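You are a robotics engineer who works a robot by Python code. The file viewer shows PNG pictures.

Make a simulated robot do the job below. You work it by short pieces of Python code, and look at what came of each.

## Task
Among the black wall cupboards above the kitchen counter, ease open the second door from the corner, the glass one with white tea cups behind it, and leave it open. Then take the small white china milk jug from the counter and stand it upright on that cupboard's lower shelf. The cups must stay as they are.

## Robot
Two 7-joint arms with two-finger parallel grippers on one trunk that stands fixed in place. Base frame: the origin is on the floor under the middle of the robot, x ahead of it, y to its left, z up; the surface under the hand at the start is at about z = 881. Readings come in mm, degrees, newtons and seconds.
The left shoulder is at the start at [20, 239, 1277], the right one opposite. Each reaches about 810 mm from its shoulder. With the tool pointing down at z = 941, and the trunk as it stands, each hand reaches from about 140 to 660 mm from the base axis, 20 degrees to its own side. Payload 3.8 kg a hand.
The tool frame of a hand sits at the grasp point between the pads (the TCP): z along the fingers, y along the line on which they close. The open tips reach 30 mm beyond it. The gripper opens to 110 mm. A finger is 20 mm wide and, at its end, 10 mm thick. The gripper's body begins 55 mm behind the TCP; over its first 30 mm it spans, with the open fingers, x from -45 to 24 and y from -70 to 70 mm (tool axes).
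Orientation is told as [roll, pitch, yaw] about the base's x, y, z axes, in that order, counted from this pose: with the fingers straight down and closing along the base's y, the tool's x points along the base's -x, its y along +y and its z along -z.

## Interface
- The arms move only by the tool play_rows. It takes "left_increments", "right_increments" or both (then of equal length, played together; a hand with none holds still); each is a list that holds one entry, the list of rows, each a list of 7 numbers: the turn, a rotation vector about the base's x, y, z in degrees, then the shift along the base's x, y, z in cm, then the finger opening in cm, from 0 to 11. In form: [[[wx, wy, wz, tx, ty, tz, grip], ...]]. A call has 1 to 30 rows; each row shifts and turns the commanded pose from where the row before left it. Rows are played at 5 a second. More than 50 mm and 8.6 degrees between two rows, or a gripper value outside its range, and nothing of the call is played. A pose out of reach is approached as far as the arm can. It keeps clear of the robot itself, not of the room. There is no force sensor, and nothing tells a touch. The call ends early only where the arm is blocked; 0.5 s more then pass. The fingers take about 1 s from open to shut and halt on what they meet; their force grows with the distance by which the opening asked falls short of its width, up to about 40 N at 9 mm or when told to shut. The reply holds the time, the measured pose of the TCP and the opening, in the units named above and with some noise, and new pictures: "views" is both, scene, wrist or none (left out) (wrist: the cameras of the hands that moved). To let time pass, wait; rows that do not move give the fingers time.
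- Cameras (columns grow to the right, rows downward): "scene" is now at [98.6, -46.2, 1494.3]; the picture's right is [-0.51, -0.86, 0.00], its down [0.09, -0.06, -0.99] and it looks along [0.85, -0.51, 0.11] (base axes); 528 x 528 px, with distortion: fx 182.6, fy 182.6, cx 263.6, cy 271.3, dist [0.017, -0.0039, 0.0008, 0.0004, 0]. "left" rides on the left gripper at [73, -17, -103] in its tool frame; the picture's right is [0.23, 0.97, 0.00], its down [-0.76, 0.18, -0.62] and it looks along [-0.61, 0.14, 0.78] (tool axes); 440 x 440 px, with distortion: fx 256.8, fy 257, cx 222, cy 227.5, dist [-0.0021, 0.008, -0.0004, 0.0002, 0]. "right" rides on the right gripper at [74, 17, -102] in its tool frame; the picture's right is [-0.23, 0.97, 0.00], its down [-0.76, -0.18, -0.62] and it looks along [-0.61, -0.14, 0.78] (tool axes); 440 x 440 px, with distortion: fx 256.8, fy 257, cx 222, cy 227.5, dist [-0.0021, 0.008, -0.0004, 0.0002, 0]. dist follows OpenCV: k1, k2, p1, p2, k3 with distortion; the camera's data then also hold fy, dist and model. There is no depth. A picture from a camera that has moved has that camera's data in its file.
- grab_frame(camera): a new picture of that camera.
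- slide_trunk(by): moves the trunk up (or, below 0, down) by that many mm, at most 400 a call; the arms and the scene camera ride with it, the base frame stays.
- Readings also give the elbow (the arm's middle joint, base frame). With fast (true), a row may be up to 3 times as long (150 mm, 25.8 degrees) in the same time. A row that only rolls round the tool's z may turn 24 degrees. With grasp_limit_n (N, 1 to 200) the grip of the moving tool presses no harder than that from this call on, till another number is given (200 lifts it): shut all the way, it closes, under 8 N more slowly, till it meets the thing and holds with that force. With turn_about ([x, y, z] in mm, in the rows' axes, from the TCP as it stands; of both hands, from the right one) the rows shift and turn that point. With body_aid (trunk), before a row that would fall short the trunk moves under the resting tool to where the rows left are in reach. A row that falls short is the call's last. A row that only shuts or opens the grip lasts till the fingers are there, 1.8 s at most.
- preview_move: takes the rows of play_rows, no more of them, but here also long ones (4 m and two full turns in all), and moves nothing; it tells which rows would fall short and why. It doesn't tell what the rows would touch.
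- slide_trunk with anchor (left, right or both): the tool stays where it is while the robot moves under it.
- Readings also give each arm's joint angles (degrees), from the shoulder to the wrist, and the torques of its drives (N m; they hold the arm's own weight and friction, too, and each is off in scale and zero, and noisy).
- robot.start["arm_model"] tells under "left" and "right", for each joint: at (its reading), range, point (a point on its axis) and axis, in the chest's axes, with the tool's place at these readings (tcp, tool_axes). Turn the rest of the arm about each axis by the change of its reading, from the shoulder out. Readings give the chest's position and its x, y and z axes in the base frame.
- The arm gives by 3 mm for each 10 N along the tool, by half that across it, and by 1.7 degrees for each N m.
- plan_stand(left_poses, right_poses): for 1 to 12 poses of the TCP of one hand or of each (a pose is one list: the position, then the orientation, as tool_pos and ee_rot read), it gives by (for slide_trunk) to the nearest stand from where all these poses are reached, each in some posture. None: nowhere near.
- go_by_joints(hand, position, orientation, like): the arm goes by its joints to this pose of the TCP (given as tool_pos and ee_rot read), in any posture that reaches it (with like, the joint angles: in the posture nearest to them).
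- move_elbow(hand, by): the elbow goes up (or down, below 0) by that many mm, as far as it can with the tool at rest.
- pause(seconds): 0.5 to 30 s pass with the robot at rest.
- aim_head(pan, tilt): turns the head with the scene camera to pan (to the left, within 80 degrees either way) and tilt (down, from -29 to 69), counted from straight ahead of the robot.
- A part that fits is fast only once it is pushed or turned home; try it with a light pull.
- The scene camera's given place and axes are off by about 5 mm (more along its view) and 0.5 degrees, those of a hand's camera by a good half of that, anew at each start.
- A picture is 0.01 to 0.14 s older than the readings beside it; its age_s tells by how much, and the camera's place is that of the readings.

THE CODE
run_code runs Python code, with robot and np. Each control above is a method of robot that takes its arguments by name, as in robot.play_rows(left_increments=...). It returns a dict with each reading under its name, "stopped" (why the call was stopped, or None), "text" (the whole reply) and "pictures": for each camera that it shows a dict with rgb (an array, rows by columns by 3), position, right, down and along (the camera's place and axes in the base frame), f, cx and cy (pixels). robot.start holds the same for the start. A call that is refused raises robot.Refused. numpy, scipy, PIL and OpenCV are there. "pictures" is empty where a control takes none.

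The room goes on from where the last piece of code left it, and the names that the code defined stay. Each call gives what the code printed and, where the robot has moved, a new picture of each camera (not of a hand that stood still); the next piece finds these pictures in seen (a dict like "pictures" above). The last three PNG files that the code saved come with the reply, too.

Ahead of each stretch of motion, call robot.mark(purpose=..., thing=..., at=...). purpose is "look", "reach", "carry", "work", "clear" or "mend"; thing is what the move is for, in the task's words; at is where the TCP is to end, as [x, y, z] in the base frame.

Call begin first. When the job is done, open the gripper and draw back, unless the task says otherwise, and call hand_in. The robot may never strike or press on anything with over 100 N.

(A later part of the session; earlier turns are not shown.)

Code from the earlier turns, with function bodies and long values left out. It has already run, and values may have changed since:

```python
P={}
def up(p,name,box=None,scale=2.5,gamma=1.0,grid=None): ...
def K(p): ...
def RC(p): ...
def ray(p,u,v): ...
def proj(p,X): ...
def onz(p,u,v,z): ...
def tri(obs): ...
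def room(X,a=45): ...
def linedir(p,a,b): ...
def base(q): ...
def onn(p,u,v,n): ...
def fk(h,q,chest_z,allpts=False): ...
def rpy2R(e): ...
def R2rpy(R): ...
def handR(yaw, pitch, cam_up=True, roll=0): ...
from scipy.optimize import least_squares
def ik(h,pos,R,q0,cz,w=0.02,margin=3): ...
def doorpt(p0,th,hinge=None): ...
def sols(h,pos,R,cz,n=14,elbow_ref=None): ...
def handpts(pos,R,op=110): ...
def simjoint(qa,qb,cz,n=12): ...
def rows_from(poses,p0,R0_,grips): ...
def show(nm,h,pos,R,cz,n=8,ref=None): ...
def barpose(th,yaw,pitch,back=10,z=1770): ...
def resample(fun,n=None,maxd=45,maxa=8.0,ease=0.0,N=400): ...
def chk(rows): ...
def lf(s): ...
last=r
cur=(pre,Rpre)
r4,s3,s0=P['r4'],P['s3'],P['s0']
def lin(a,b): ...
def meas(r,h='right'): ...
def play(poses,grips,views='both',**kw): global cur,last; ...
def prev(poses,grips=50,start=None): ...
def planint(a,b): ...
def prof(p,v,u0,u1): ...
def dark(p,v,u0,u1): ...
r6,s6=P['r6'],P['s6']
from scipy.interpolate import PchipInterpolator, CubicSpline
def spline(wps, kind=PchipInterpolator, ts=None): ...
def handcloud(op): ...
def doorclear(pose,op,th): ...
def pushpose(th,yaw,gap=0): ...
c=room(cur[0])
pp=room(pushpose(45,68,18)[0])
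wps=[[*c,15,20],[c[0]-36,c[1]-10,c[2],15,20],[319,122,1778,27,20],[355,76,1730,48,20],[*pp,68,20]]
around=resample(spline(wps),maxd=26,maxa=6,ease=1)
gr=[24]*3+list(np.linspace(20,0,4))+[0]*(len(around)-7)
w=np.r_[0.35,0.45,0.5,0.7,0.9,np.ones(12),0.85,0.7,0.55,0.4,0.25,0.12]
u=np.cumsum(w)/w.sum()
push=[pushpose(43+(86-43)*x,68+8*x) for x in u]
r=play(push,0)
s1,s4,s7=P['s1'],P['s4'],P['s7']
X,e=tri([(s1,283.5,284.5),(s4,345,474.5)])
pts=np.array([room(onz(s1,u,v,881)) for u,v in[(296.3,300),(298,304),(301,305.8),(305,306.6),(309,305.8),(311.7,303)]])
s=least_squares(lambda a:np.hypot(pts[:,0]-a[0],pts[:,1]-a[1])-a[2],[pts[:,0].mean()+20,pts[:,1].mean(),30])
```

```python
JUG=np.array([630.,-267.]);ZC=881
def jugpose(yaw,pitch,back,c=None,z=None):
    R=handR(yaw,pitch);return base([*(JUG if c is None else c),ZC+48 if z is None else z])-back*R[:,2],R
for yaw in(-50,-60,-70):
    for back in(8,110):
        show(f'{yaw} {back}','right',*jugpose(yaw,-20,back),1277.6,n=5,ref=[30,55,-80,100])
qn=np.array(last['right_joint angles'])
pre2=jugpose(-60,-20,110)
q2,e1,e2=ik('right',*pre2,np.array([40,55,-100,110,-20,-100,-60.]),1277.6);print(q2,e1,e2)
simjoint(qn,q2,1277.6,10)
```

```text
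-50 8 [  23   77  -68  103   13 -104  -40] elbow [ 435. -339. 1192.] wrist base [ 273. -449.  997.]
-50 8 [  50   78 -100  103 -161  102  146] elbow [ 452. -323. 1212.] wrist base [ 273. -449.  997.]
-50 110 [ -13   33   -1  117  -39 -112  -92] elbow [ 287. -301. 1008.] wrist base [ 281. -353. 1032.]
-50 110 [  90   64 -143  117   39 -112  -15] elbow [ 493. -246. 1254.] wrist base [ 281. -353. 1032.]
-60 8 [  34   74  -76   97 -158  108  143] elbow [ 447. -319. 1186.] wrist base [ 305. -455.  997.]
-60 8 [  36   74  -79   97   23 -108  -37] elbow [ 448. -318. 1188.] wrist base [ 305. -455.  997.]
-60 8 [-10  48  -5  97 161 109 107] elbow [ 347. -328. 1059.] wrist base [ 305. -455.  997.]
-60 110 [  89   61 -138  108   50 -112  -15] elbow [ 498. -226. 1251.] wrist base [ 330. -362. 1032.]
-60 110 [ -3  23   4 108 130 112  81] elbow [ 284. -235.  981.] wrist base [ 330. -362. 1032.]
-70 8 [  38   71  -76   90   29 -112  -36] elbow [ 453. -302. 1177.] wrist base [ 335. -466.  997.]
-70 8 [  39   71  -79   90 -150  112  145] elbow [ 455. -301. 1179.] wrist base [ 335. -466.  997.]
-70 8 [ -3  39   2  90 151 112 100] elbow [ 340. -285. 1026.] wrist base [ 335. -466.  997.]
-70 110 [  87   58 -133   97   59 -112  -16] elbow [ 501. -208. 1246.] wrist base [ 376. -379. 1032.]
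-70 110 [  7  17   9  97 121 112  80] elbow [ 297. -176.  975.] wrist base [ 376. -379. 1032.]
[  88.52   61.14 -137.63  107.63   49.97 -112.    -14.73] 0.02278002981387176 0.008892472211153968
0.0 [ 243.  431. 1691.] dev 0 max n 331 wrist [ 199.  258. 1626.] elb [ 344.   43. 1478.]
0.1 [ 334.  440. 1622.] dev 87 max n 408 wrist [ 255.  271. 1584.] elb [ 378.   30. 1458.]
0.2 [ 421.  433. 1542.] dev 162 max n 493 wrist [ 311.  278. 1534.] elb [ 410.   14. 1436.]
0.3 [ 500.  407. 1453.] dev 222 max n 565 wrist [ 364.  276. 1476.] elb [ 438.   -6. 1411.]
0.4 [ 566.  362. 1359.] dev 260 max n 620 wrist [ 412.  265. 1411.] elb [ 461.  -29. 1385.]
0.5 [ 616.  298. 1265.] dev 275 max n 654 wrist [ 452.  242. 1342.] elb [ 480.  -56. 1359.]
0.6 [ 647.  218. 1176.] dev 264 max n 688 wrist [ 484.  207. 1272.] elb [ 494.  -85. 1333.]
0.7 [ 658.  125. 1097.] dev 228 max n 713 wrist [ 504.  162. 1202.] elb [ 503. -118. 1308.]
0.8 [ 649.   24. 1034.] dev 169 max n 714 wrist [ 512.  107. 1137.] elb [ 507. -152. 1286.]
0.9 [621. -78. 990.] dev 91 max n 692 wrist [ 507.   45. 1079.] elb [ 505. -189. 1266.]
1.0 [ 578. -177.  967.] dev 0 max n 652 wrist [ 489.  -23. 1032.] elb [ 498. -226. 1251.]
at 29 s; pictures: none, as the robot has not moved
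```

```python
CZ=1277.6+180
def trace(poses,q,cz,step=2):
    for i,ps in enumerate(poses):
        q,e1,e2=ik('right',*ps,q,cz);_,_,pts=fk('right',q,cz,True)
        if i%step==0 or i==len(poses)-1:
            hp=room(handpts(*ps))
            print(i,np.round(room(ps[0])),np.round(q).astype(int),round(e1),round(e2),'wrist',np.round(room(pts[5])),'elb',np.round(room(pts[3])),'maxn',round(hp[:,0].max()),'minz',round(hp[:,2].min()))
    return q
qn2,e1,e2=ik('right',*cur,qn,CZ);print(qn2,e1,e2)
c=room(cur[0]);pre2=jugpose(-52,-22,125);pp=room(pre2[0]);print(pp)
wps=[[*c,76,20],[330,350,1660,70,14],[540,170,1480,50,-8],[610,-20,1240,5,-22],[585,-130,1050,-35,-22],[*pp,-52,-22]]
down=resample(spline(wps),n=30,ease=1);print(chk(rows_from(down,*cur,0)))
q=trace(down,qn2,CZ)
q=trace([jugpose(-58,-22,12)],q,CZ)
q=trace([(base([835-11,80,1577+48+4]),handR(-5,-22))],np.array([93,47,-47,73,23,-81,-143.]),CZ)
```

```text
[106.8    7.22 -77.28  99.53   2.42 -62.95 -92.74] 0.005261837064354931 0.002847406519829917
[ 558.65 -175.67  975.83]
(30, np.float64(6.9), np.float64(38.8))
0 [ 254.  422. 1688.] [107   9 -77 102   3 -64 -93] 0 0 wrist [ 208.  249. 1625.] elb [ 417.   46. 1557.] maxn 341 minz 1609
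2 [ 301.  376. 1672.] [106  20 -77 112   8 -67 -95] 0 0 wrist [ 246.  203. 1619.] elb [ 453.   -2. 1552.] maxn 384 minz 1598
4 [ 356.  328. 1647.] [105  32 -77 120  14 -68 -97] 0 0 wrist [ 287.  155. 1608.] elb [ 482.  -61. 1541.] maxn 432 minz 1580
6 [ 411.  286. 1612.] [103  43 -78 126  18 -66 -99] 0 0 wrist [ 329.  116. 1590.] elb [ 498. -121. 1523.] maxn 485 minz 1554
8 [ 464.  247. 1570.] [ 101   54  -80  129   21  -63 -101] 0 0 wrist [ 370.   83. 1566.] elb [ 503. -178. 1503.] maxn 537 minz 1523
10 [ 511.  207. 1523.] [  98   63  -82  131   22  -60 -102] 0 0 wrist [ 403.   51. 1536.] elb [ 497. -228. 1485.] maxn 583 minz 1482
12 [ 545.  161. 1470.] [  94   71  -85  134   20  -61 -101] 0 0 wrist [ 421.   20. 1500.] elb [ 485. -270. 1469.] maxn 616 minz 1434
14 [ 570.  113. 1415.] [ 89  77 -89 136  15 -66 -97] 0 0 wrist [ 428.   -4. 1459.] elb [ 472. -300. 1456.] maxn 637 minz 1384
16 [ 591.   66. 1357.] [ 83  80 -93 136  10 -72 -90] 0 0 wrist [ 432.  -20. 1415.] elb [ 463. -316. 1447.] maxn 651 minz 1331
18 [ 605.   20. 1297.] [ 77  80 -97 134   4 -80 -80] 0 0 wrist [ 435.  -30. 1364.] elb [ 461. -320. 1436.] maxn 654 minz 1274
20 [ 610.  -25. 1233.] [  70   78 -101  130   -1  -90  -68] 0 0 wrist [ 434.  -36. 1304.] elb [ 464. -310. 1419.] maxn 646 minz 1212
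22 [ 605.  -64. 1167.] [  62   72 -104  122   -1  -99  -55] 0 0 wrist [ 432.  -34. 1238.] elb [ 471. -288. 1392.] maxn 648 minz 1146
24 [ 595. -100. 1102.] [  54   65 -104  111    5 -105  -42] 0 0 wrist [ 434.  -30. 1173.] elb [ 471. -262. 1357.] maxn 651 minz 1081
26 [ 582. -137. 1039.] [  46   58 -101   98   13 -106  -31] 0 0 wrist [ 443.  -30. 1110.] elb [ 463. -242. 1319.] maxn 648 minz 1018
28 [ 563. -169.  986.] [  39   53  -98   86   21 -105  -23] 0 0 wrist [ 449.  -35. 1057.] elb [ 448. -227. 1286.] maxn 635 minz 965
29 [ 559. -176.  976.] [  38   52  -97   83   22 -104  -22] 0 0 wrist [ 450.  -37. 1047.] elb [ 444. -225. 1280.] maxn 631 minz 955
0 [ 624. -258.  933.] [ 34  49 -96  57  25 -84 -27] 0 0 wrist [ 531. -108. 1005.] elb [ 433. -222. 1263.] maxn 698 minz 912
0 [ 824.   80. 1629.] [ 100   36  -52   53   12  -84 -137] 0 0 wrist [ 648.   95. 1700.] elb [ 493.  -88. 1522.] maxn 861 minz 1608
at 29 s; pictures: none, as the robot has not moved
```

```python
robot.mark(purpose='reach',thing='milk jug',at=[float(x) for x in pre2[0]])
r=robot.slide_trunk(by=180,anchor='right');print(r['text']);last=r
cur=meas(r)
c=room(cur[0])
wps=[[*c,76,20],[335,350,1660,70,14],[570,170,1480,48,-8],[650,-20,1260,5,-22],[595,-135,1055,-35,-22],[*pp,-52,-22]]
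down=resample(spline(wps),n=30,ease=1);gr=np.r_[np.zeros(3),np.linspace(0,100,20),[100]*7]
print(chk(rows_from(down,*cur,gr)),prev(down,gr))
q=trace(down,np.array(r['right_joint angles']),CZ,4)
print(room(onz(s4,345,474.5,881)),room(onz(s4,372,480,881)))
```

```text
time_s: 32.4
left_tool_pos: [410.7, 381.9, 1742.0]
left_ee_rot: [-0.2, -14.1, 20.3]
left_opening: 110.0
left_joint angles: [159.2, 26.6, -138.9, 42.7, -50.7, 115.4, -158.0]
left_joint torques: [9.21, -5.83, 2.44, -2.86, -0.11, -0.14, -0.07]
left_elbow: [146.9, 364.7, 1726.4]
right_tool_pos: [476.0, 133.2, 1689.9]
right_ee_rot: [-179.7, 70.0, 31.0]
right_opening: 0.4
right_joint angles: [108.5, 7.3, -78.9, 99.5, 3.1, -63.4, -90.9]
right_joint torques: [14.27, 0.28, 7.1, -2.06, -0.75, 0.21, 0.02]
right_elbow: [324.8, -250.6, 1564.7]
trunk travel left (down, up): [-554.0, 16.0]
chest position: [-0.6, -0.2, 1456.7]
chest axes: [[1.0, 0.0, 0.0002], [0.0, 1.0, -0.0001], [-0.0002, 0.0001, 1.0]]
head pan, tilt: [-42.0, -3.0]
(30, np.float64(6.98), np.float64(39.7)) every row is in reach
0 [ 253.  422. 1688.] [108  10 -79 102   4 -64 -91] 0 0 wrist [ 207.  248. 1624.] elb [ 416.   43. 1565.] maxn 340 minz 1609
4 [ 362.  329. 1647.] [107  33 -79 120  14 -66 -95] 0 0 wrist [ 292.  157. 1608.] elb [ 481.  -67. 1547.] maxn 438 minz 1581
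8 [ 479.  252. 1574.] [ 103   54  -83  126   20  -60 -100] 0 0 wrist [ 383.   88. 1568.] elb [ 502. -180. 1510.] maxn 552 minz 1525
12 [ 572.  168. 1478.] [  97   70  -88  129   20  -57 -101] 0 0 wrist [ 445.   29. 1505.] elb [ 487. -266. 1475.] maxn 642 minz 1441
16 [ 627.   67. 1369.] [ 88  80 -94 130  13 -68 -92] 0 0 wrist [ 466.  -16. 1426.] elb [ 465. -314. 1452.] maxn 686 minz 1342
20 [ 649.  -30. 1246.] [  76   79 -103  124    3  -84  -71] 0 0 wrist [ 473.  -36. 1317.] elb [ 464. -314. 1429.] maxn 684 minz 1224
24 [ 615. -106. 1111.] [  59   67 -107  110    7 -102  -43] 0 0 wrist [ 454.  -35. 1182.] elb [ 474. -266. 1371.] maxn 671 minz 1090
28 [ 564. -170.  987.] [  42   53 -102   86   23 -104  -22] 0 0 wrist [ 450.  -36. 1058.] elb [ 452. -223. 1291.] maxn 636 minz 966
29 [ 559. -176.  976.] [  41   51 -101   83   24 -104  -20] 0 0 wrist [ 450.  -37. 1047.] elb [ 448. -220. 1284.] maxn 631 minz 955
[ 738.45 -203.49  881.  ] [ 727.06 -279.89  881.  ]
at 32 s; pictures: scene, left
```

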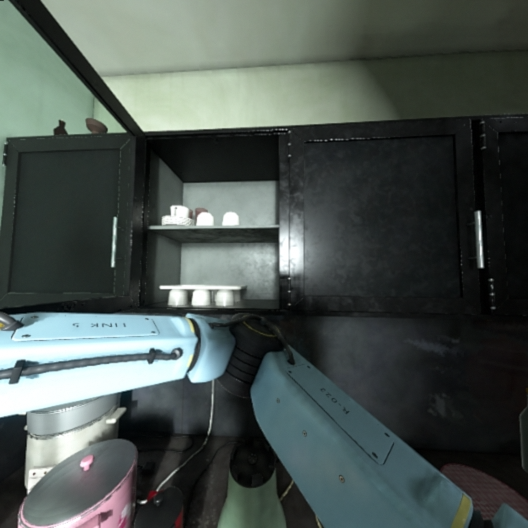

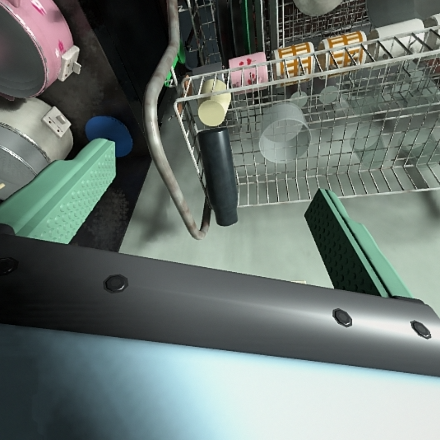

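```python
P['s9']=seen['scene']
robot.mark(purpose='reach',thing='milk jug',at=[float(x) for x in pre2[0]])
r=play(down,gr,grasp_limit_n=20)
P['r10']=r['pictures']['right'];P['s10']=r['pictures']['scene']
up(P['r10'],'a.png',gamma=0.8,grid=20)
up(P['s10'],'b.png',box=(130,210,310,330),scale=8,gamma=0.55,grid=10)
```

```text
(30, np.float64(6.98), np.float64(39.7)) stopped None t 38.8 room [ 560.81 -174.58  977.6 ] err [2.16 1.09 1.77] rot err [-0.02 -0.15  0.27] open 100.2
 q [40.8, 51.9, -100.6, 83.7, 23.9, -103.6, -20.6] tau [8.75, 5.24, 2.77, 0.48, -0.29, -0.81, -0.02] elbow [ 448.94 -223.38 1283.6 ]
at 39 s; pictures: scene, right, a.png, b.png
```

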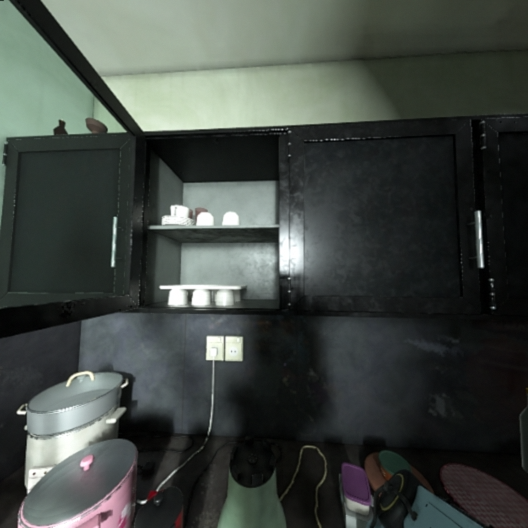

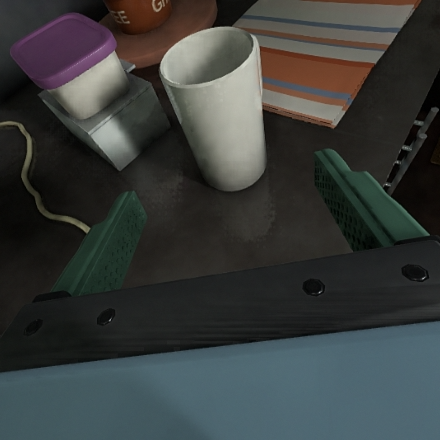

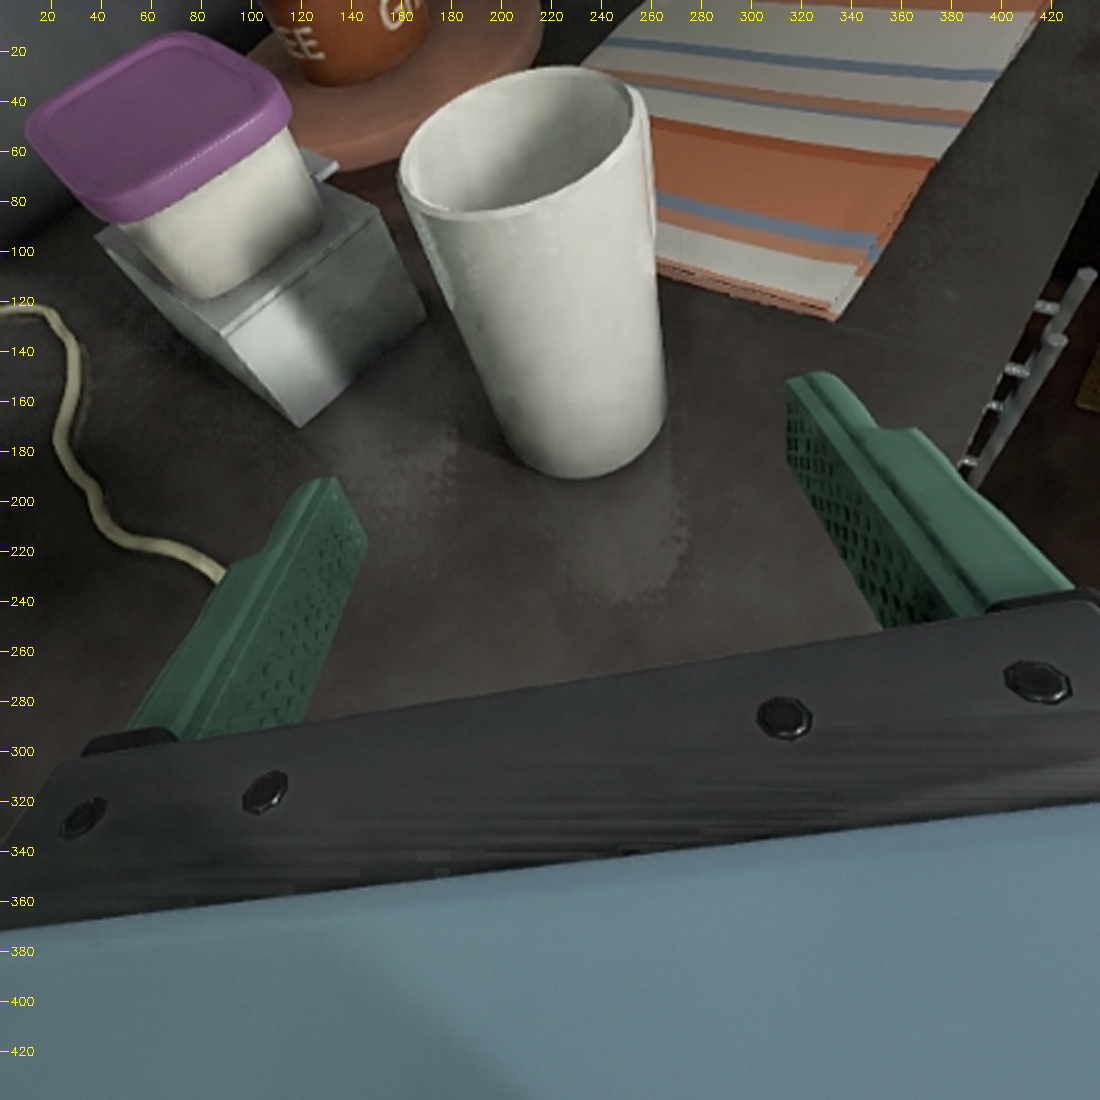

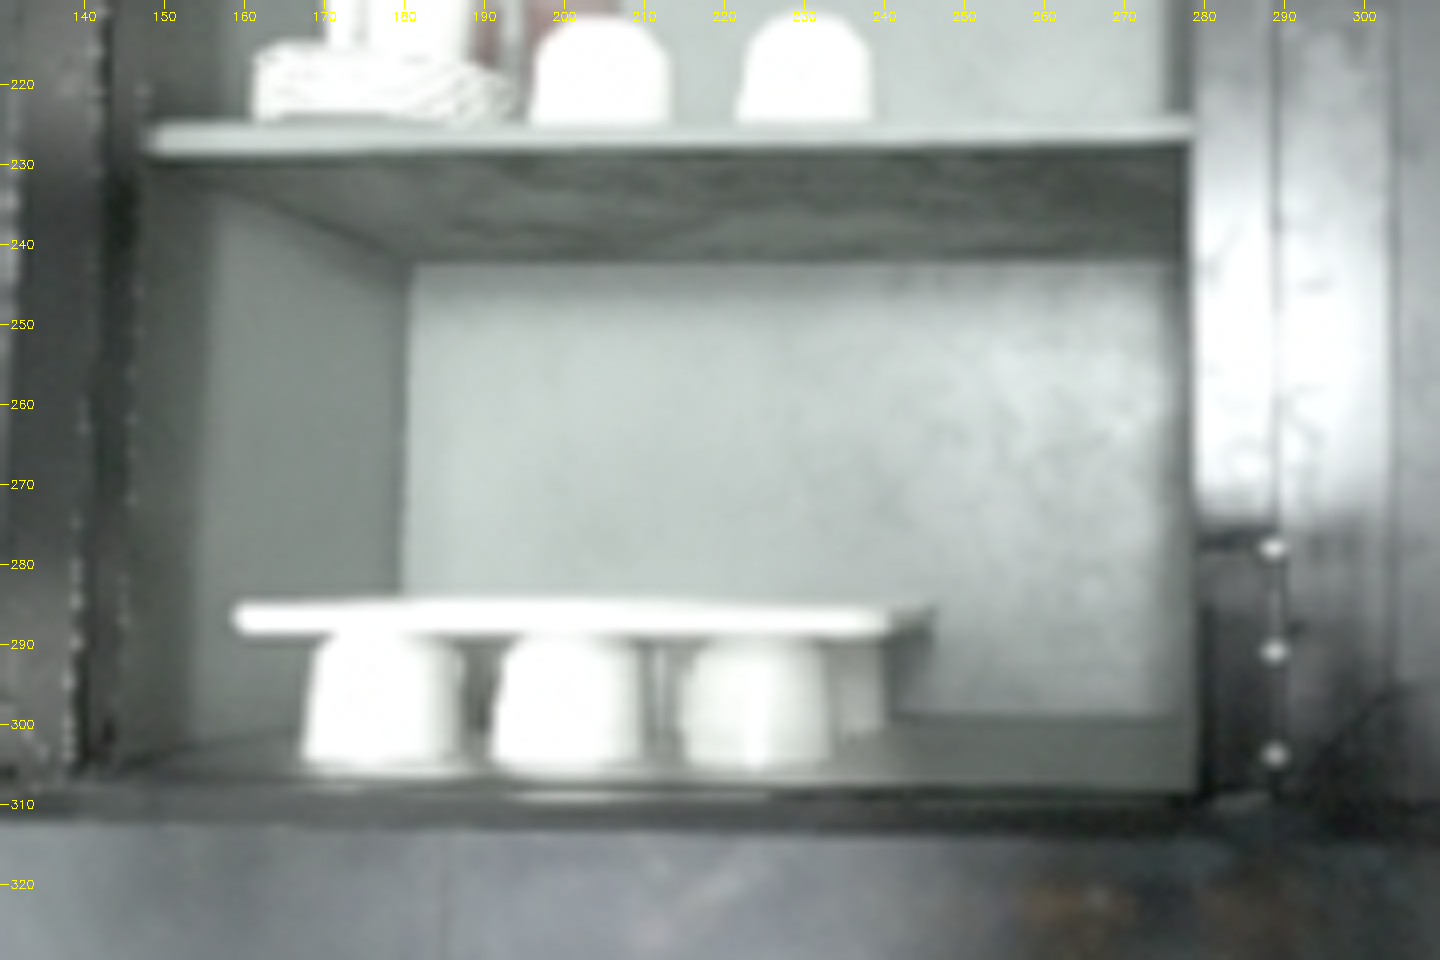

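```python
r10,s10=P['r10'],P['s10']
up(r10,'a.png',box=(140,10,290,200),scale=7,gamma=0.9,grid=10)
rim10=[(159.3,69),(163,57),(176,43.5),(196,32.5),(225,26),(246,30),(253.5,42),(251,56),(238,70),(214,82.5),(186,87.7),(166,83)]
bot10=[(201,174),(208,185),(220,190),(232,190.7),(246,187.5),(258,179.5),(265,168)]
rim4=[(371,473),(378,466),(390,470.5),(399,481),(401,488),(394,493),(384,489.5),(375,481)]
bot1=[(296.3,300),(298,304),(301,305.8),(305,306.6),(309,305.8),(311.7,303)]
def circ(p,pts,z):
    Q=np.array([room(onz(p,u,v,z)) for u,v in pts]);s=least_squares(lambda a:np.hypot(Q[:,0]-a[0],Q[:,1]-a[1])-a[2],[630,-267,32]);return s.x,np.abs(s.fun).max().round(1)
for z in(875,881,887): print('bot',z,circ(r10,bot10,z),circ(s1,bot1,z))
for z in(975,980,985,990): print('rim',z,circ(r10,rim10,z),circ(s4,rim4,z))
X,e=tri([(r10,120,170),(s4,345,474.5),(s1,283.5,284.5)]);print('box corner',room(X),e)
X,e=tri([(r10,260,52),(s4,410,489.5)]);print('handle top corner',room(X),e)
print('--- shelf')
for nm,obs in[('tray FR',[(s10,240.5,287.3),(s7,241,243),(r4,190,229)]),('floor back right',[(r6,377.5,196),(s10,275,299)]),('hinge top',[(r6,436,183.5),(s10,288.7,278),(s7,289,227.5)]),('hinge bot',[(r6,434.5,234),(s10,288.8,303.8),(s7,289,252)]),('post foot',[(r6,405.5,239),(s10,279,308.7),(s7,278.5,258.7)]),('upper shelf right',[(r6,401,60),(s10,278.5,227.2),(P['s8'],278.5,182.7)]),('tray FL',[(r7:=P['r7'],347.5,150),(s10,158.7,286.7),(r4,47.5,244)])]:
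    X,e=tri(obs);print(nm,room(X),e)
print('floor by back edge',onn(s10,260,299,1088),onn(r6,360,198,1088),onn(r4,230,219,1088))
print('floor front',onn(s10,260,308.5,765),onn(s7,260,258.7,755),onn(r6,370,241.5,765),onn(r6,370,247,753))
print('post',planint((r6,406.5,150),(s10,278.8,260)))
```

```text
bot 875 (array([ 640.84, -278.22,   36.44]), np.float64(0.4)) (array([ 631.27, -269.14,   32.38]), np.float64(0.4))
bot 881 (array([ 636.95, -274.07,   35.4 ]), np.float64(0.4)) (array([ 625.53, -266.22,   32.02]), np.float64(0.4))
bot 887 (array([ 633.07, -269.92,   34.36]), np.float64(0.3)) (array([ 619.8 , -263.3 ,   31.67]), np.float64(0.4))
rim 975 (array([ 659.04, -298.5 ,   40.37]), np.float64(1.1)) (array([ 636.98, -270.6 ,   32.38]), np.float64(0.9))
rim 980 (array([ 652.01, -290.96,   38.53]), np.float64(1.1)) (array([ 631.82, -267.77,   32.06]), np.float64(0.9))
rim 985 (array([ 644.98, -283.41,   36.69]), np.float64(1.0)) (array([ 626.66, -264.95,   31.75]), np.float64(0.9))
rim 990 (array([ 637.96, -275.86,   34.84]), np.float64(1.0)) (array([ 621.51, -262.12,   31.43]), np.float64(0.9))
box corner [ 644.86 -175.    970.58] [3.2, 4.4, 2.7]
handle top corner [ 620.95 -320.05  968.71] [0.4, 0.4]
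--- shelf
tray FR [ 839.46  151.77 1643.69] [1.2, 1.1, 1.8]
floor back right [1036.71    2.27 1585.27] [12.1, 12.1]
hinge top [ 756.97  -37.6  1680.66] [4.1, 3.5, 0.6]
hinge bot [ 752.61  -36.87 1591.25] [4.4, 3.9, 0.6]
post foot [ 782.54   -2.25 1570.73] [4.9, 4.0, 2.3]
upper shelf right [ 822.28   -3.71 1883.14] [5.0, 3.2, 1.8]
tray FL [ 840.67  490.88 1646.82] [2.5, 2.0, 2.5]
floor by back edge [1088.     90.85 1571.69] [1088.     30.13 1579.11] [1088.    161.93 1577.29]
floor front [ 765.     67.4  1569.69] [ 755.     66.75 1568.31] [ 765.     56.83 1581.56] [ 753.     59.01 1575.51]
post [758.71  -0.26]
at 39 s; pictures: a.png
```

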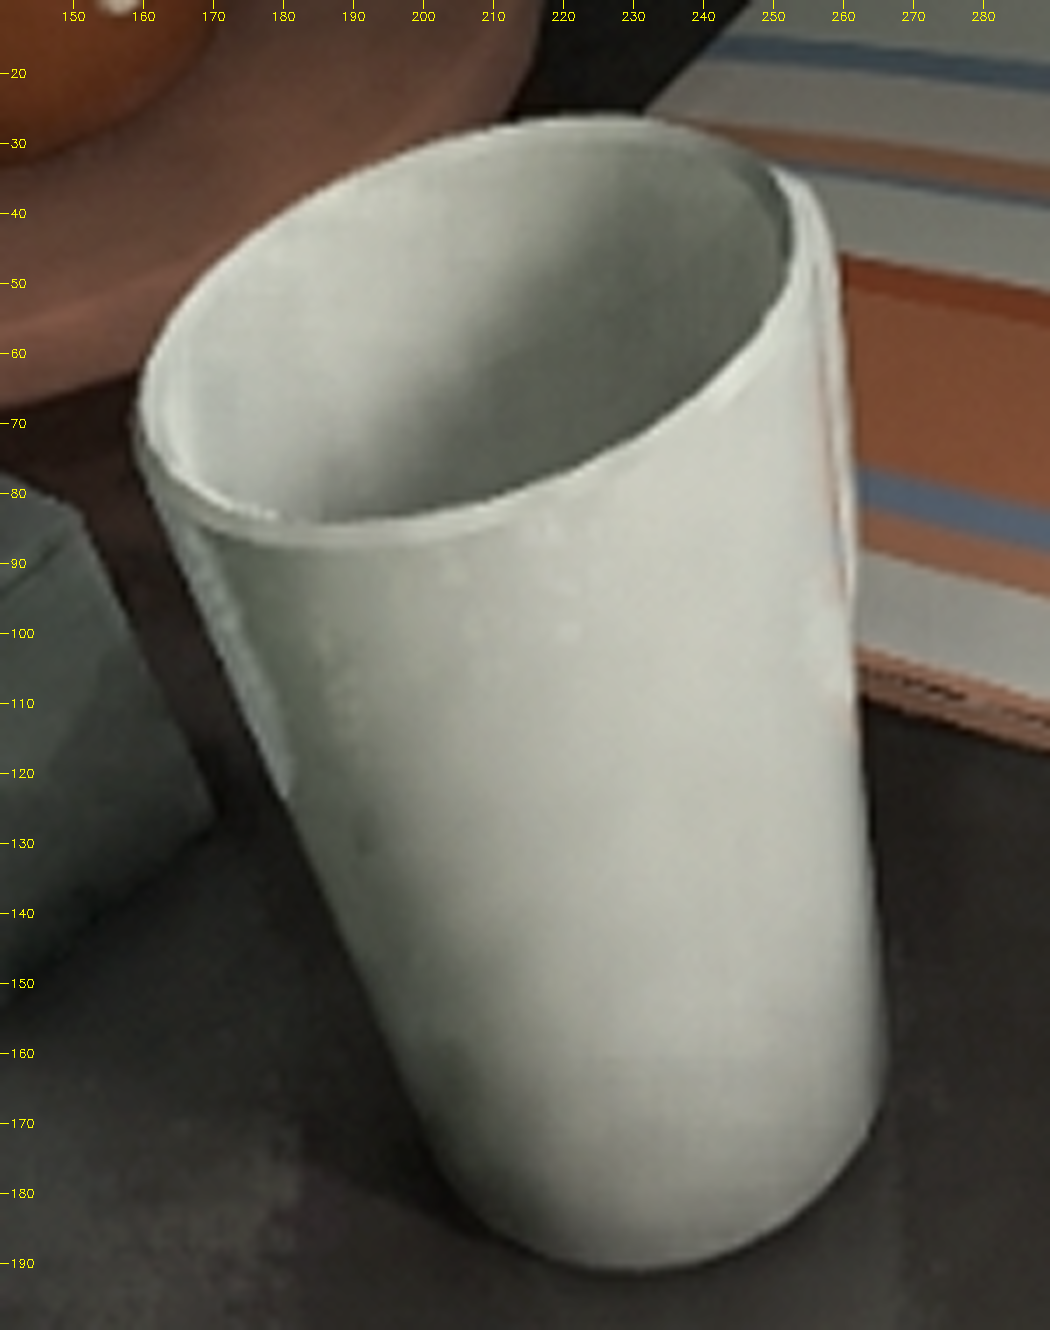

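```python
JUG=np.array([634.,-271.])
g2=jugpose(-52,-22,10,z=933)
poses=resample(lin(cur,g2),maxd=20,ease=1)
assert prev(poses,100).startswith('every')
robot.mark(purpose='reach',thing='milk jug',at=[float(x) for x in g2[0]])
r=play(poses,np.linspace(100,94,len(poses)))
P['r11']=r['pictures']['right']
up(P['r11'],'a.png',gamma=0.8,grid=20)
```

```text
(8, np.float64(0.0), np.float64(19.2)) stopped None t 41.0 room [ 629.75 -262.05  936.8 ] err [1.46 1.64 0.05] rot err [-0.19  0.06  0.11] open 93.8
 q [36.6, 51.7, -102.2, 61.6, 23.0, -82.2, -24.3] tau [7.75, 8.9, 2.18, -0.8, -0.48, -0.71, 0.14] elbow [ 440.1  -231.51 1275.6 ]
at 41 s; pictures: scene, right, a.png
```

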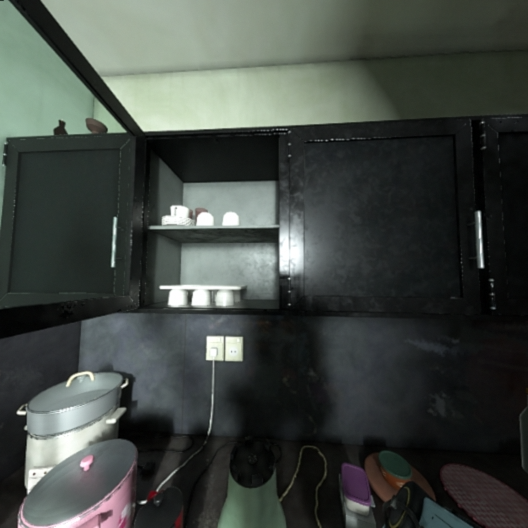

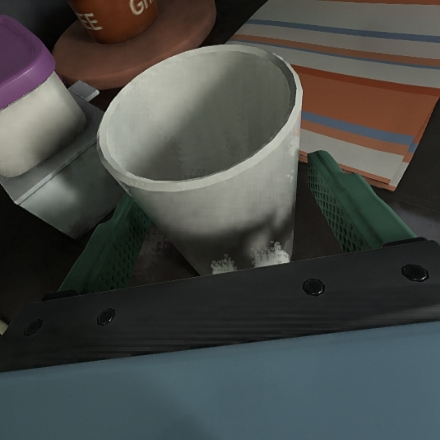

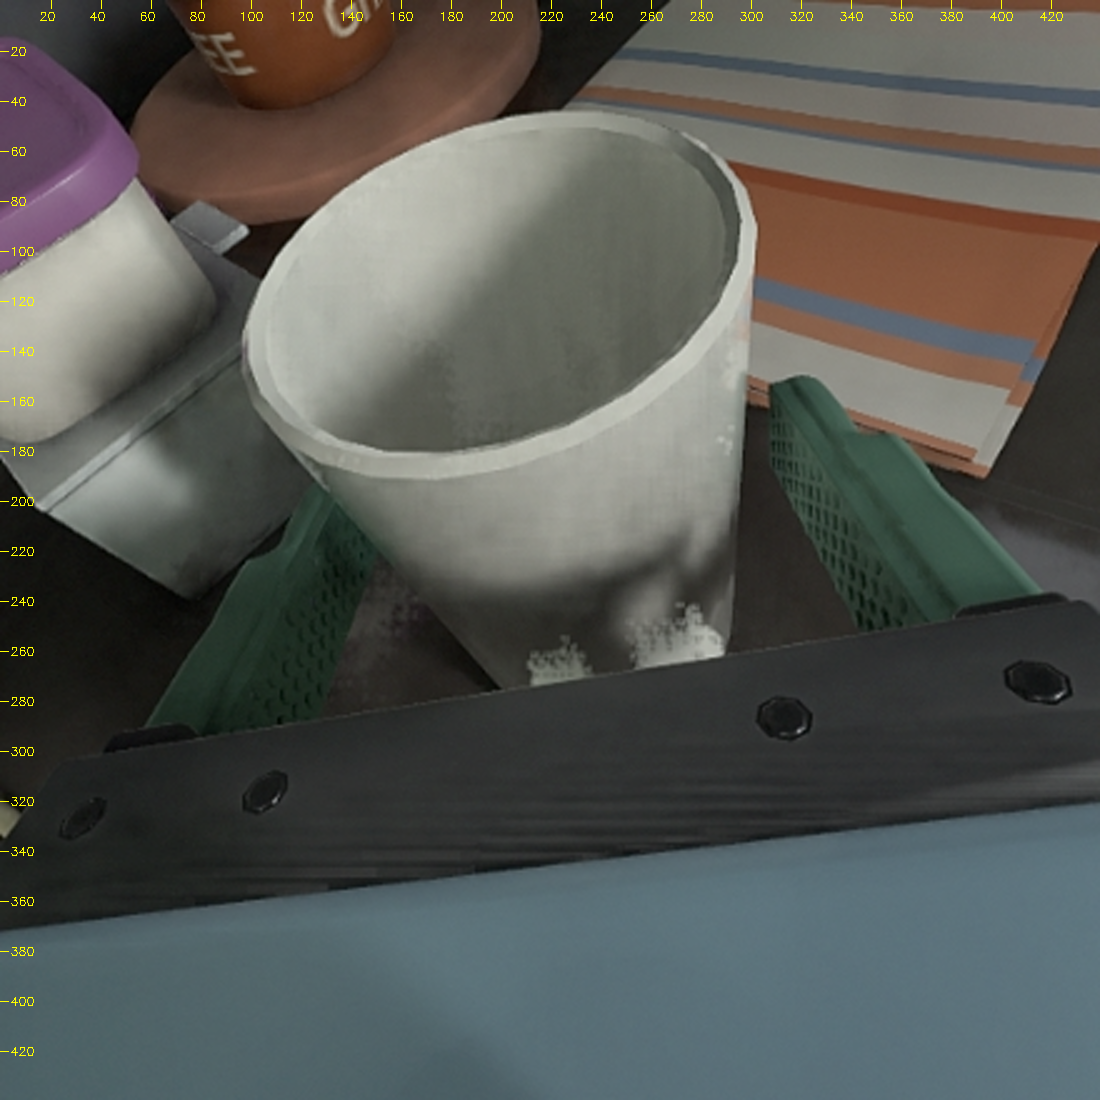

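```python
r11=P['r11']
rim11=[(97,138),(106,108),(132,77),(170,55.5),(215,44),(255,46),(286,61),(302,92),(296,122),(270,152),(230,177),(180,190.5),(140,188.5),(108,170)]
for z in(988,992,996,1000): print('rim',z,circ(r10,rim10,z),circ(r11,rim11,z))
X,e=tri([(r10,120,170),(r11,77,239)]);print('box corner',room(X),e)
X,e=tri([(r10,333,128),(r11,394,190.5)]);print('cloth corner',room(X),e)
ZS=1575
def jp(n,t,zb,yaw,pitch=-22):
    # pose of the hand with the jug's base centre at (n,t,zb)
    R=handR(yaw,pitch);return base([n,t,zb+52])-10*R[:,2],R
def jspline(W):
    W=np.array(W,float);d=np.maximum(np.linalg.norm(np.diff(W[:,:3],axis=0),axis=1),3*np.abs(np.diff(W[:,3])));ts=np.r_[0,np.cumsum(d)];f=PchipInterpolator(ts/ts[-1],W)
    return lambda s:jp(*f(s))
W=[[634,-271,881,-52],[634,-271,935,-50],[640,-200,1130,-10],[640,-40,1380,22],[640,55,1570,20],[680,78,1602,8]]
carry=resample(jspline(W),n=30,ease=1);print(chk(rows_from(carry,*cur,0)),prev(carry,0))
q=trace(carry,np.array(last['right_joint angles']),CZ,2)
q=trace([jp(760,78,1597,0),jp(840,78,1590,-3),jp(840,78,1575,-3)],q,CZ,1)
```

```text
rim 988 (array([ 640.77, -278.88,   35.58]), np.float64(1.0)) (array([ 637.02, -276.26,   36.77]), np.float64(1.0))
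rim 992 (array([ 635.15, -272.84,   34.11]), np.float64(1.0)) (array([ 632.36, -272.15,   34.04]), np.float64(0.9))
rim 996 (array([ 629.52, -266.8 ,   32.63]), np.float64(0.9)) (array([ 627.7 , -268.04,   31.31]), np.float64(0.8))
rim 1000 (array([ 623.9 , -260.77,   31.16]), np.float64(0.9)) (array([ 623.04, -263.92,   28.58]), np.float64(0.7))
box corner [ 759.74 -213.91  880.16] [0.7, 0.7]
cloth corner [ 562.3  -350.85  885.69] [0.5, 0.5]
(30, np.float64(5.51), np.float64(31.0)) every row is in reach
0 [ 628. -264.  948.] [  37   54 -102   65   23  -84  -24] 0 0 wrist [ 519. -125. 1019.] elb [ 443. -239. 1285.] maxn 700 minz 926
2 [ 628. -264. 1002.] [  42   64 -103   82   20  -90  -26] 0 0 wrist [ 513. -130. 1073.] elb [ 454. -275. 1328.] maxn 699 minz 981
4 [ 629. -252. 1060.] [  46   74 -103   98   11  -92  -31] 0 0 wrist [ 493. -140. 1131.] elb [ 452. -313. 1372.] maxn 696 minz 1039
6 [ 630. -235. 1105.] [  49   82 -103  110    2  -90  -38] 0 0 wrist [ 475. -151. 1176.] elb [ 442. -342. 1404.] maxn 689 minz 1083
8 [ 631. -216. 1148.] [  51   90 -102  119   -6  -85  -45] 0 0 wrist [ 463. -163. 1219.] elb [ 425. -368. 1433.] maxn 681 minz 1127
10 [ 631. -191. 1202.] [ 53  98 -98 127  -8 -77 -55] 0 0 wrist [ 456. -168. 1273.] elb [ 402. -393. 1463.] maxn 671 minz 1181
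12 [ 631. -161. 1256.] [ 56 104 -91 133  -5 -69 -65] 0 0 wrist [ 455. -167. 1327.] elb [ 380. -410. 1484.] maxn 665 minz 1235
14 [ 631. -127. 1308.] [ 59 108 -83 136   3 -61 -76] 0 0 wrist [ 458. -160. 1379.] elb [ 366. -419. 1497.] maxn 674 minz 1287
16 [ 631.  -92. 1359.] [ 61 108 -73 137  16 -56 -88] 0 0 wrist [ 463. -145. 1430.] elb [ 365. -419. 1500.] maxn 681 minz 1338
18 [ 631.  -58. 1411.] [  64  104  -62  136   30  -59 -101] 0 0 wrist [ 467. -123. 1482.] elb [ 381. -409. 1493.] maxn 685 minz 1390
20 [ 631.  -28. 1465.] [  69   95  -53  133   41  -70 -111] 0 0 wrist [ 468.  -94. 1536.] elb [ 413. -382. 1476.] maxn 686 minz 1444
22 [ 631.   -1. 1521.] [  76   83  -47  128   46  -83 -120] 0 0 wrist [ 468.  -66. 1592.] elb [ 451. -336. 1463.] maxn 685 minz 1500
24 [ 631.   25. 1577.] [  86   71  -46  120   46  -94 -126] 0 0 wrist [ 467.  -38. 1648.] elb [ 482. -277. 1469.] maxn 685 minz 1556
26 [ 633.   55. 1631.] [  96   60  -48  110   43 -102 -131] 0 0 wrist [ 467.   -3. 1702.] elb [ 499. -217. 1495.] maxn 685 minz 1610
28 [ 664.   74. 1654.] [ 101   51  -53   98   33 -105 -131] 0 0 wrist [ 491.   43. 1725.] elb [ 501. -171. 1516.] maxn 707 minz 1633
29 [ 671.   77. 1658.] [ 102   50  -54   95   31 -105 -131] 0 0 wrist [ 496.   52. 1729.] elb [ 501. -162. 1520.] maxn 711 minz 1637
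0 [ 751.   78. 1653.] [ 103   45  -59   75   24  -96 -132] 0 0 wrist [ 575.   78. 1724.] elb [ 498. -134. 1528.] maxn 782 minz 1632
1 [ 831.   78. 1646.] [ 106   37  -61   48   20  -79 -137] 0 0 wrist [ 655.   88. 1717.] elb [ 488.  -92. 1546.] maxn 866 minz 1625
2 [ 831.   78. 1631.] [ 104   38  -61   52   20  -80 -135] 0 0 wrist [ 655.   88. 1702.] elb [ 493. -100. 1535.] maxn 866 minz 1610
at 41 s; pictures: scene
```

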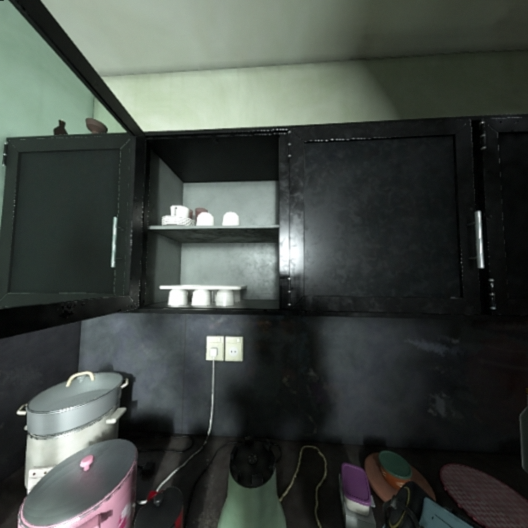

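```python
W=[[634,-271,881,-52],[634,-271,935,-50],[645,-200,1130,-10],[655,-40,1380,20],[652,55,1570,18],[685,78,1602,7]]
f=jspline(W)
carry=resample(f,n=30,ease=1)
assert prev(carry,0).startswith('every')
r=play([cur],0,views='none',grasp_limit_n=20)
assert 60<r['right_opening']<74
robot.mark(purpose='carry',thing='milk jug',at=[float(x) for x in jp(840,78,1575,-3)[0]])
r=play(carry,0)
P['r12']=r['pictures']['right'];P['s12']=r['pictures']['scene']
up(P['r12'],'a.png',gamma=0.6,grid=20)
up(P['s12'],'b.png',box=(130,190,350,350),scale=6,gamma=0.55,grid=10)
```

```text
(1, np.float64(0.0), np.float64(0.0)) stopped None t 42.7 room [ 629.75 -262.34  936.8 ] err [1.46 1.36 0.05] rot err [-0.19  0.06  0.01] open 66.9
 q [36.6, 51.8, -102.2, 61.6, 23.0, -82.2, -24.3] tau [8.06, 8.18, 1.95, -1.21, -0.35, -0.71, 0.02] elbow [ 440.1  -231.51 1275.6 ]
(30, np.float64(5.48), np.float64(30.8)) stopped None t 49.2 room [ 675.36   76.44 1659.8 ] err [-0.44 -0.43  2.05] rot err [-0.03  0.02  0.41] open 66.9
 q [102.2, 49.0, -54.9, 93.2, 30.5, -104.8, -131.1] tau [14.25, -3.32, 5.07, 0.5, -0.93, 1.09, 0.04] elbow [ 498.72 -159.31 1520.9 ]
at 49 s; pictures: scene, right, a.png, b.png
```

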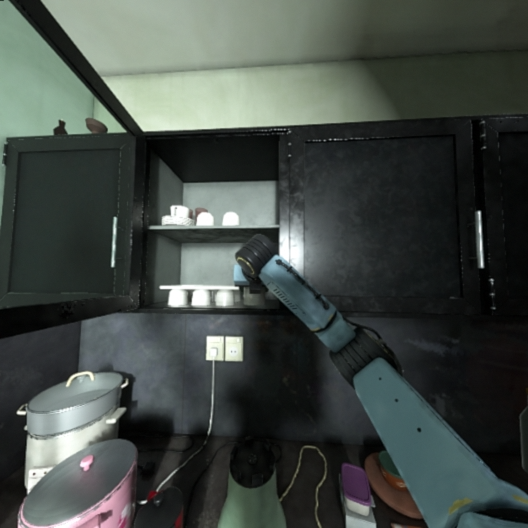

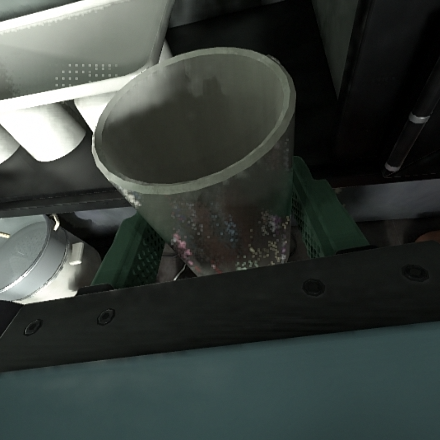

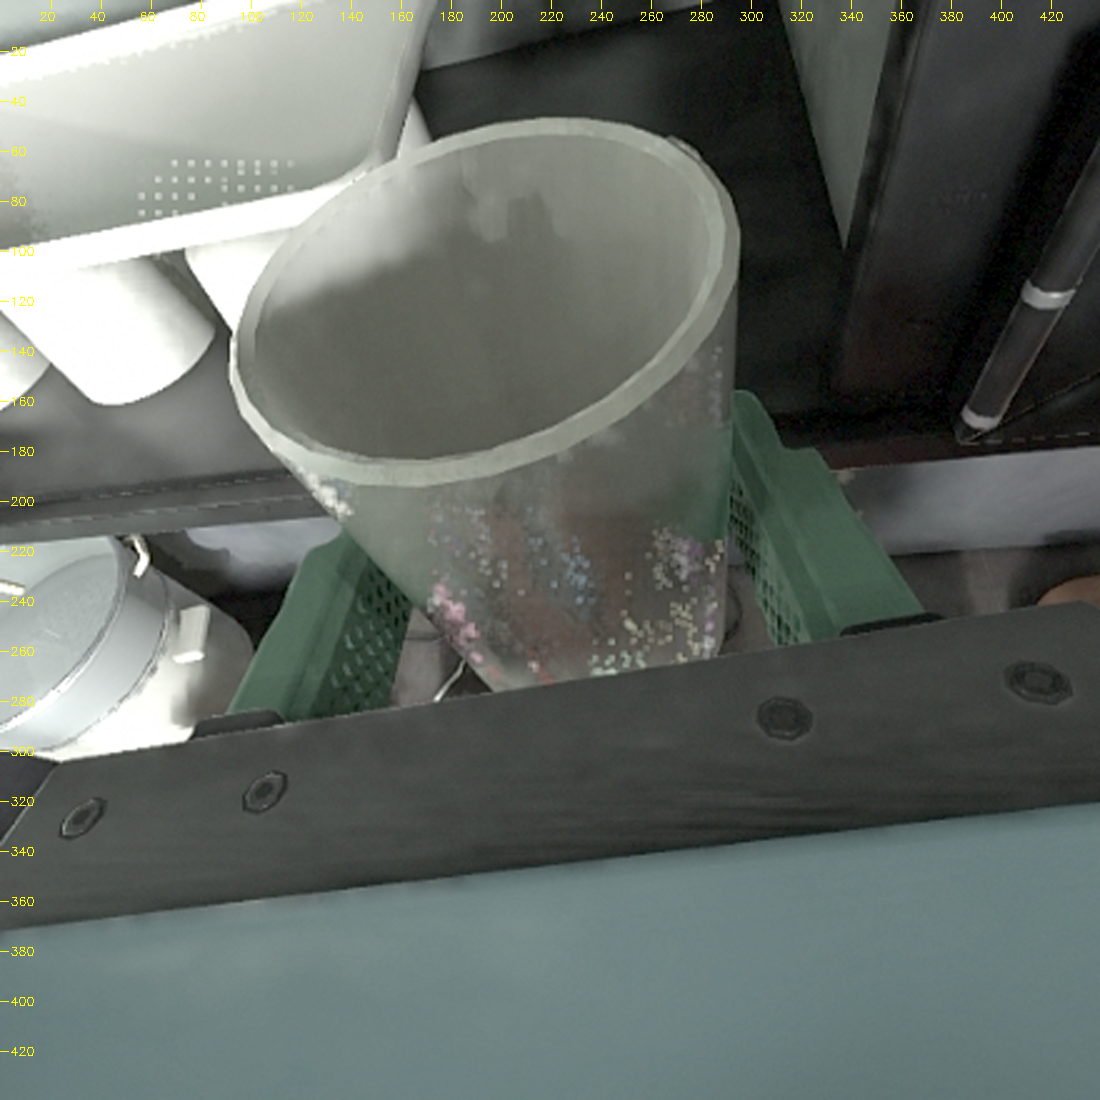

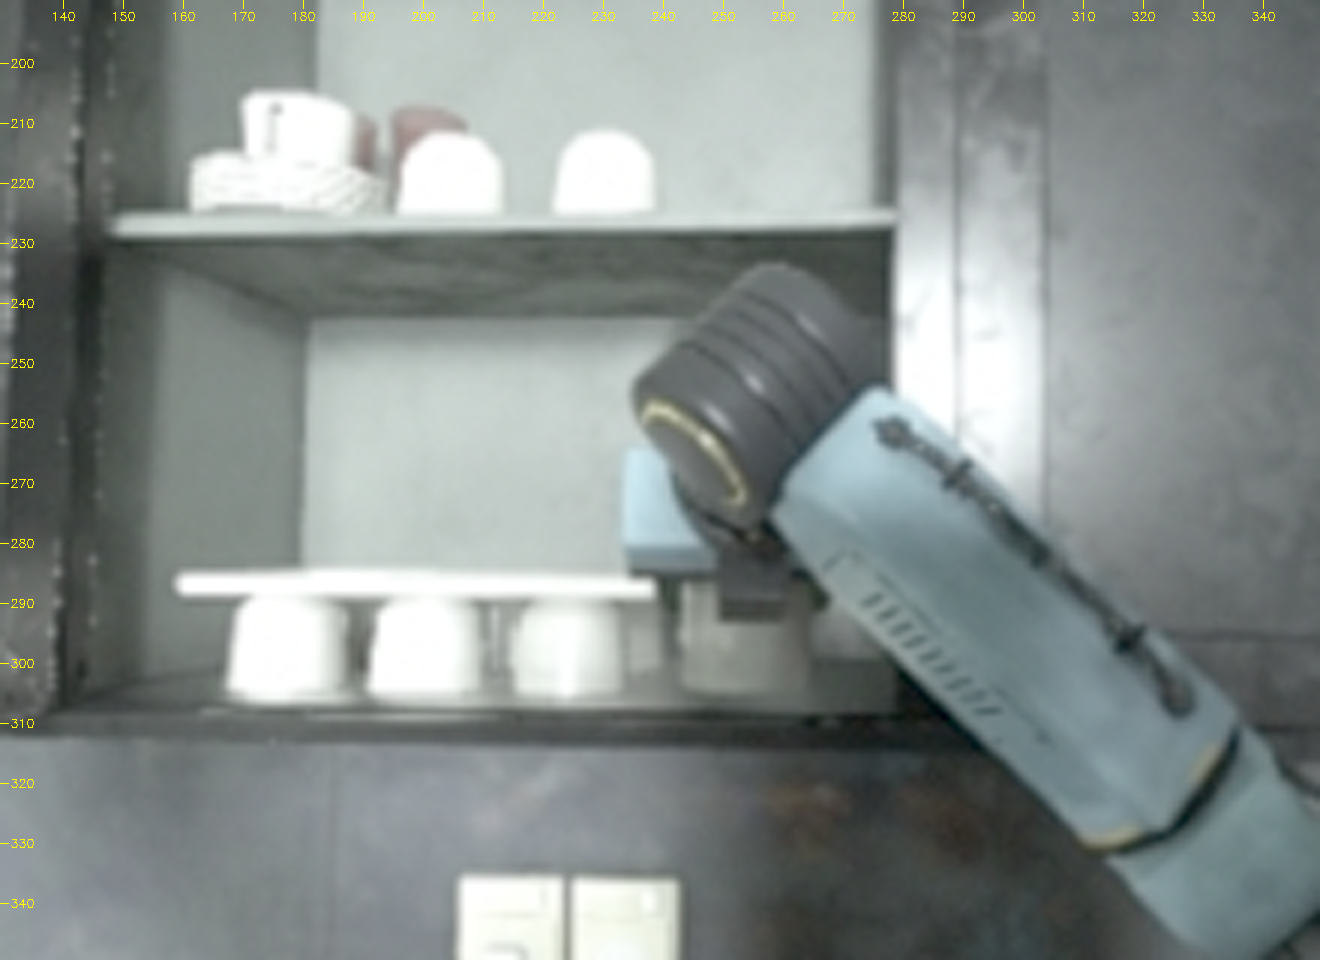

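```python
r12=P['r12']
def nz(a,b):
    (o1,d1),(o2,d2)=ray(*a),ray(*b);o1,d1,o2,d2=[room(x)[[0,2]] for x in(o1,d1,o2,d2)]
    s=np.linalg.solve(np.array([d1,-d2]).T,o2-o1);return o1+s[0]*d1
print('back edge',nz((r12,200,22),(s10,260,298.7)),nz((r12,200,22),(r4,230,219)),nz((r12,200,22),(r6,360,198)))
print('front edge upper',nz((r12,60,197),(s10,200,307.7)),nz((r12,60,197),(r6,370,241.5)),nz((r12,60,197),(s7,200,259)),'lower',nz((r12,60,204.5),(s7,200,259)))
for nm,obs in[('hinge mid',[(r12,418.5,117.5),(r6,435.5,210),(s10,288.8,291),(s7,289,240)]),('hinge bot',[(r12,392,168),(r6,434.5,234),(s10,288.8,303.8),(s7,289,252)])]:
    X,e=tri(obs);print(nm,room(X),e)
for z in(1568,1574,1580):
    print(z,'right wall',room(onz(r12,316,25,z)),room(onz(r12,336,95,z)),'post',room(onz(r12,332,163,z)),'back',room(onz(r12,200,22,z)),'cup2 front',room(onz(r12,52,161,z)),'s10 cup2',room(onz(s10,200,306,z)))
print('cup2 front bottom',nz((r12,55,160.5),(s10,200,305.8)),nz((r12,55,160.5),(P['r7'],428,188)))
print('tray right edge',room(onz(r12,169,20,1646)),room(onz(r12,158,60,1646)),'front',room(onz(r12,100,82,1648)))
# jug in hand
rim12=[(91.5,140),(101,110),(128,79),(165,58),(215,47),(250,49.5),(280,64),(295.5,95),(289,125),(263,155),(225,179),(175,193),(135,190),(103,172)]
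zt=last['right_tool_pos'][2]
for dz in(52,55,58):
    Q=np.array([room(onz(r12,u,v,zt+dz)) for u,v in rim12]);s=least_squares(lambda a:np.hypot(Q[:,0]-a[0],Q[:,1]-a[1])-a[2],[685,78,34]);print(dz,s.x,np.abs(s.fun).max())
up(r12,'a.png',box=(240,0,440,240),scale=5,gamma=0.4,grid=10)
up(r12,'b.png',box=(0,0,220,240),scale=5,gamma=0.7,grid=10)
```

```text
back edge [1103.62 1571.77] [1095.36 1575.02] [1076.72 1582.34]
front edge upper [ 772.77 1570.  ] [ 762.08 1582.9 ] [ 772.17 1570.72] lower [ 762.5  1569.53]
hinge mid [ 752.19  -37.57 1635.22] [1.7, 4.1, 3.9, 1.6]
hinge bot [ 750.1   -36.91 1591.56] [1.4, 4.3, 4.1, 1.2]
1568 right wall [1026.01  -19.58 1568.  ] [ 875.65  -21.78 1568.  ] post [ 781.21   -3.5  1568.  ] back [1113.22  153.01 1568.  ] cup2 front [ 834.78  328.3  1568.  ] s10 cup2 [ 832.12  313.24 1568.  ]
1574 right wall [1013.39  -17.42 1574.  ] [ 867.6   -19.56 1574.  ] post [ 776.03   -1.84 1574.  ] back [1097.95  149.92 1574.  ] cup2 front [ 827.97  319.88 1574.  ] s10 cup2 [ 788.6   295.63 1574.  ]
1580 right wall [1000.77  -15.27 1580.  ] [ 859.55  -17.34 1580.  ] post [ 770.85   -0.17 1580.  ] back [1082.68  146.83 1580.  ] cup2 front [ 821.17  311.46 1580.  ] s10 cup2 [ 745.08  278.02 1580.  ]
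cup2 front bottom [ 834.4  1568.48] [ 819.05 1582.  ]
tray right edge [ 935.41  149.28 1646.  ] [ 860.59  149.17 1646.  ] front [ 839.51  203.1  1648.  ]
52 [688.89  78.81  36.19] 1.0198954696310096
55 [684.52  77.27  34.17] 0.9628117284864075
58 [680.16  75.73  32.14] 0.9057280295323196
at 49 s; pictures: a.png, b.png
```

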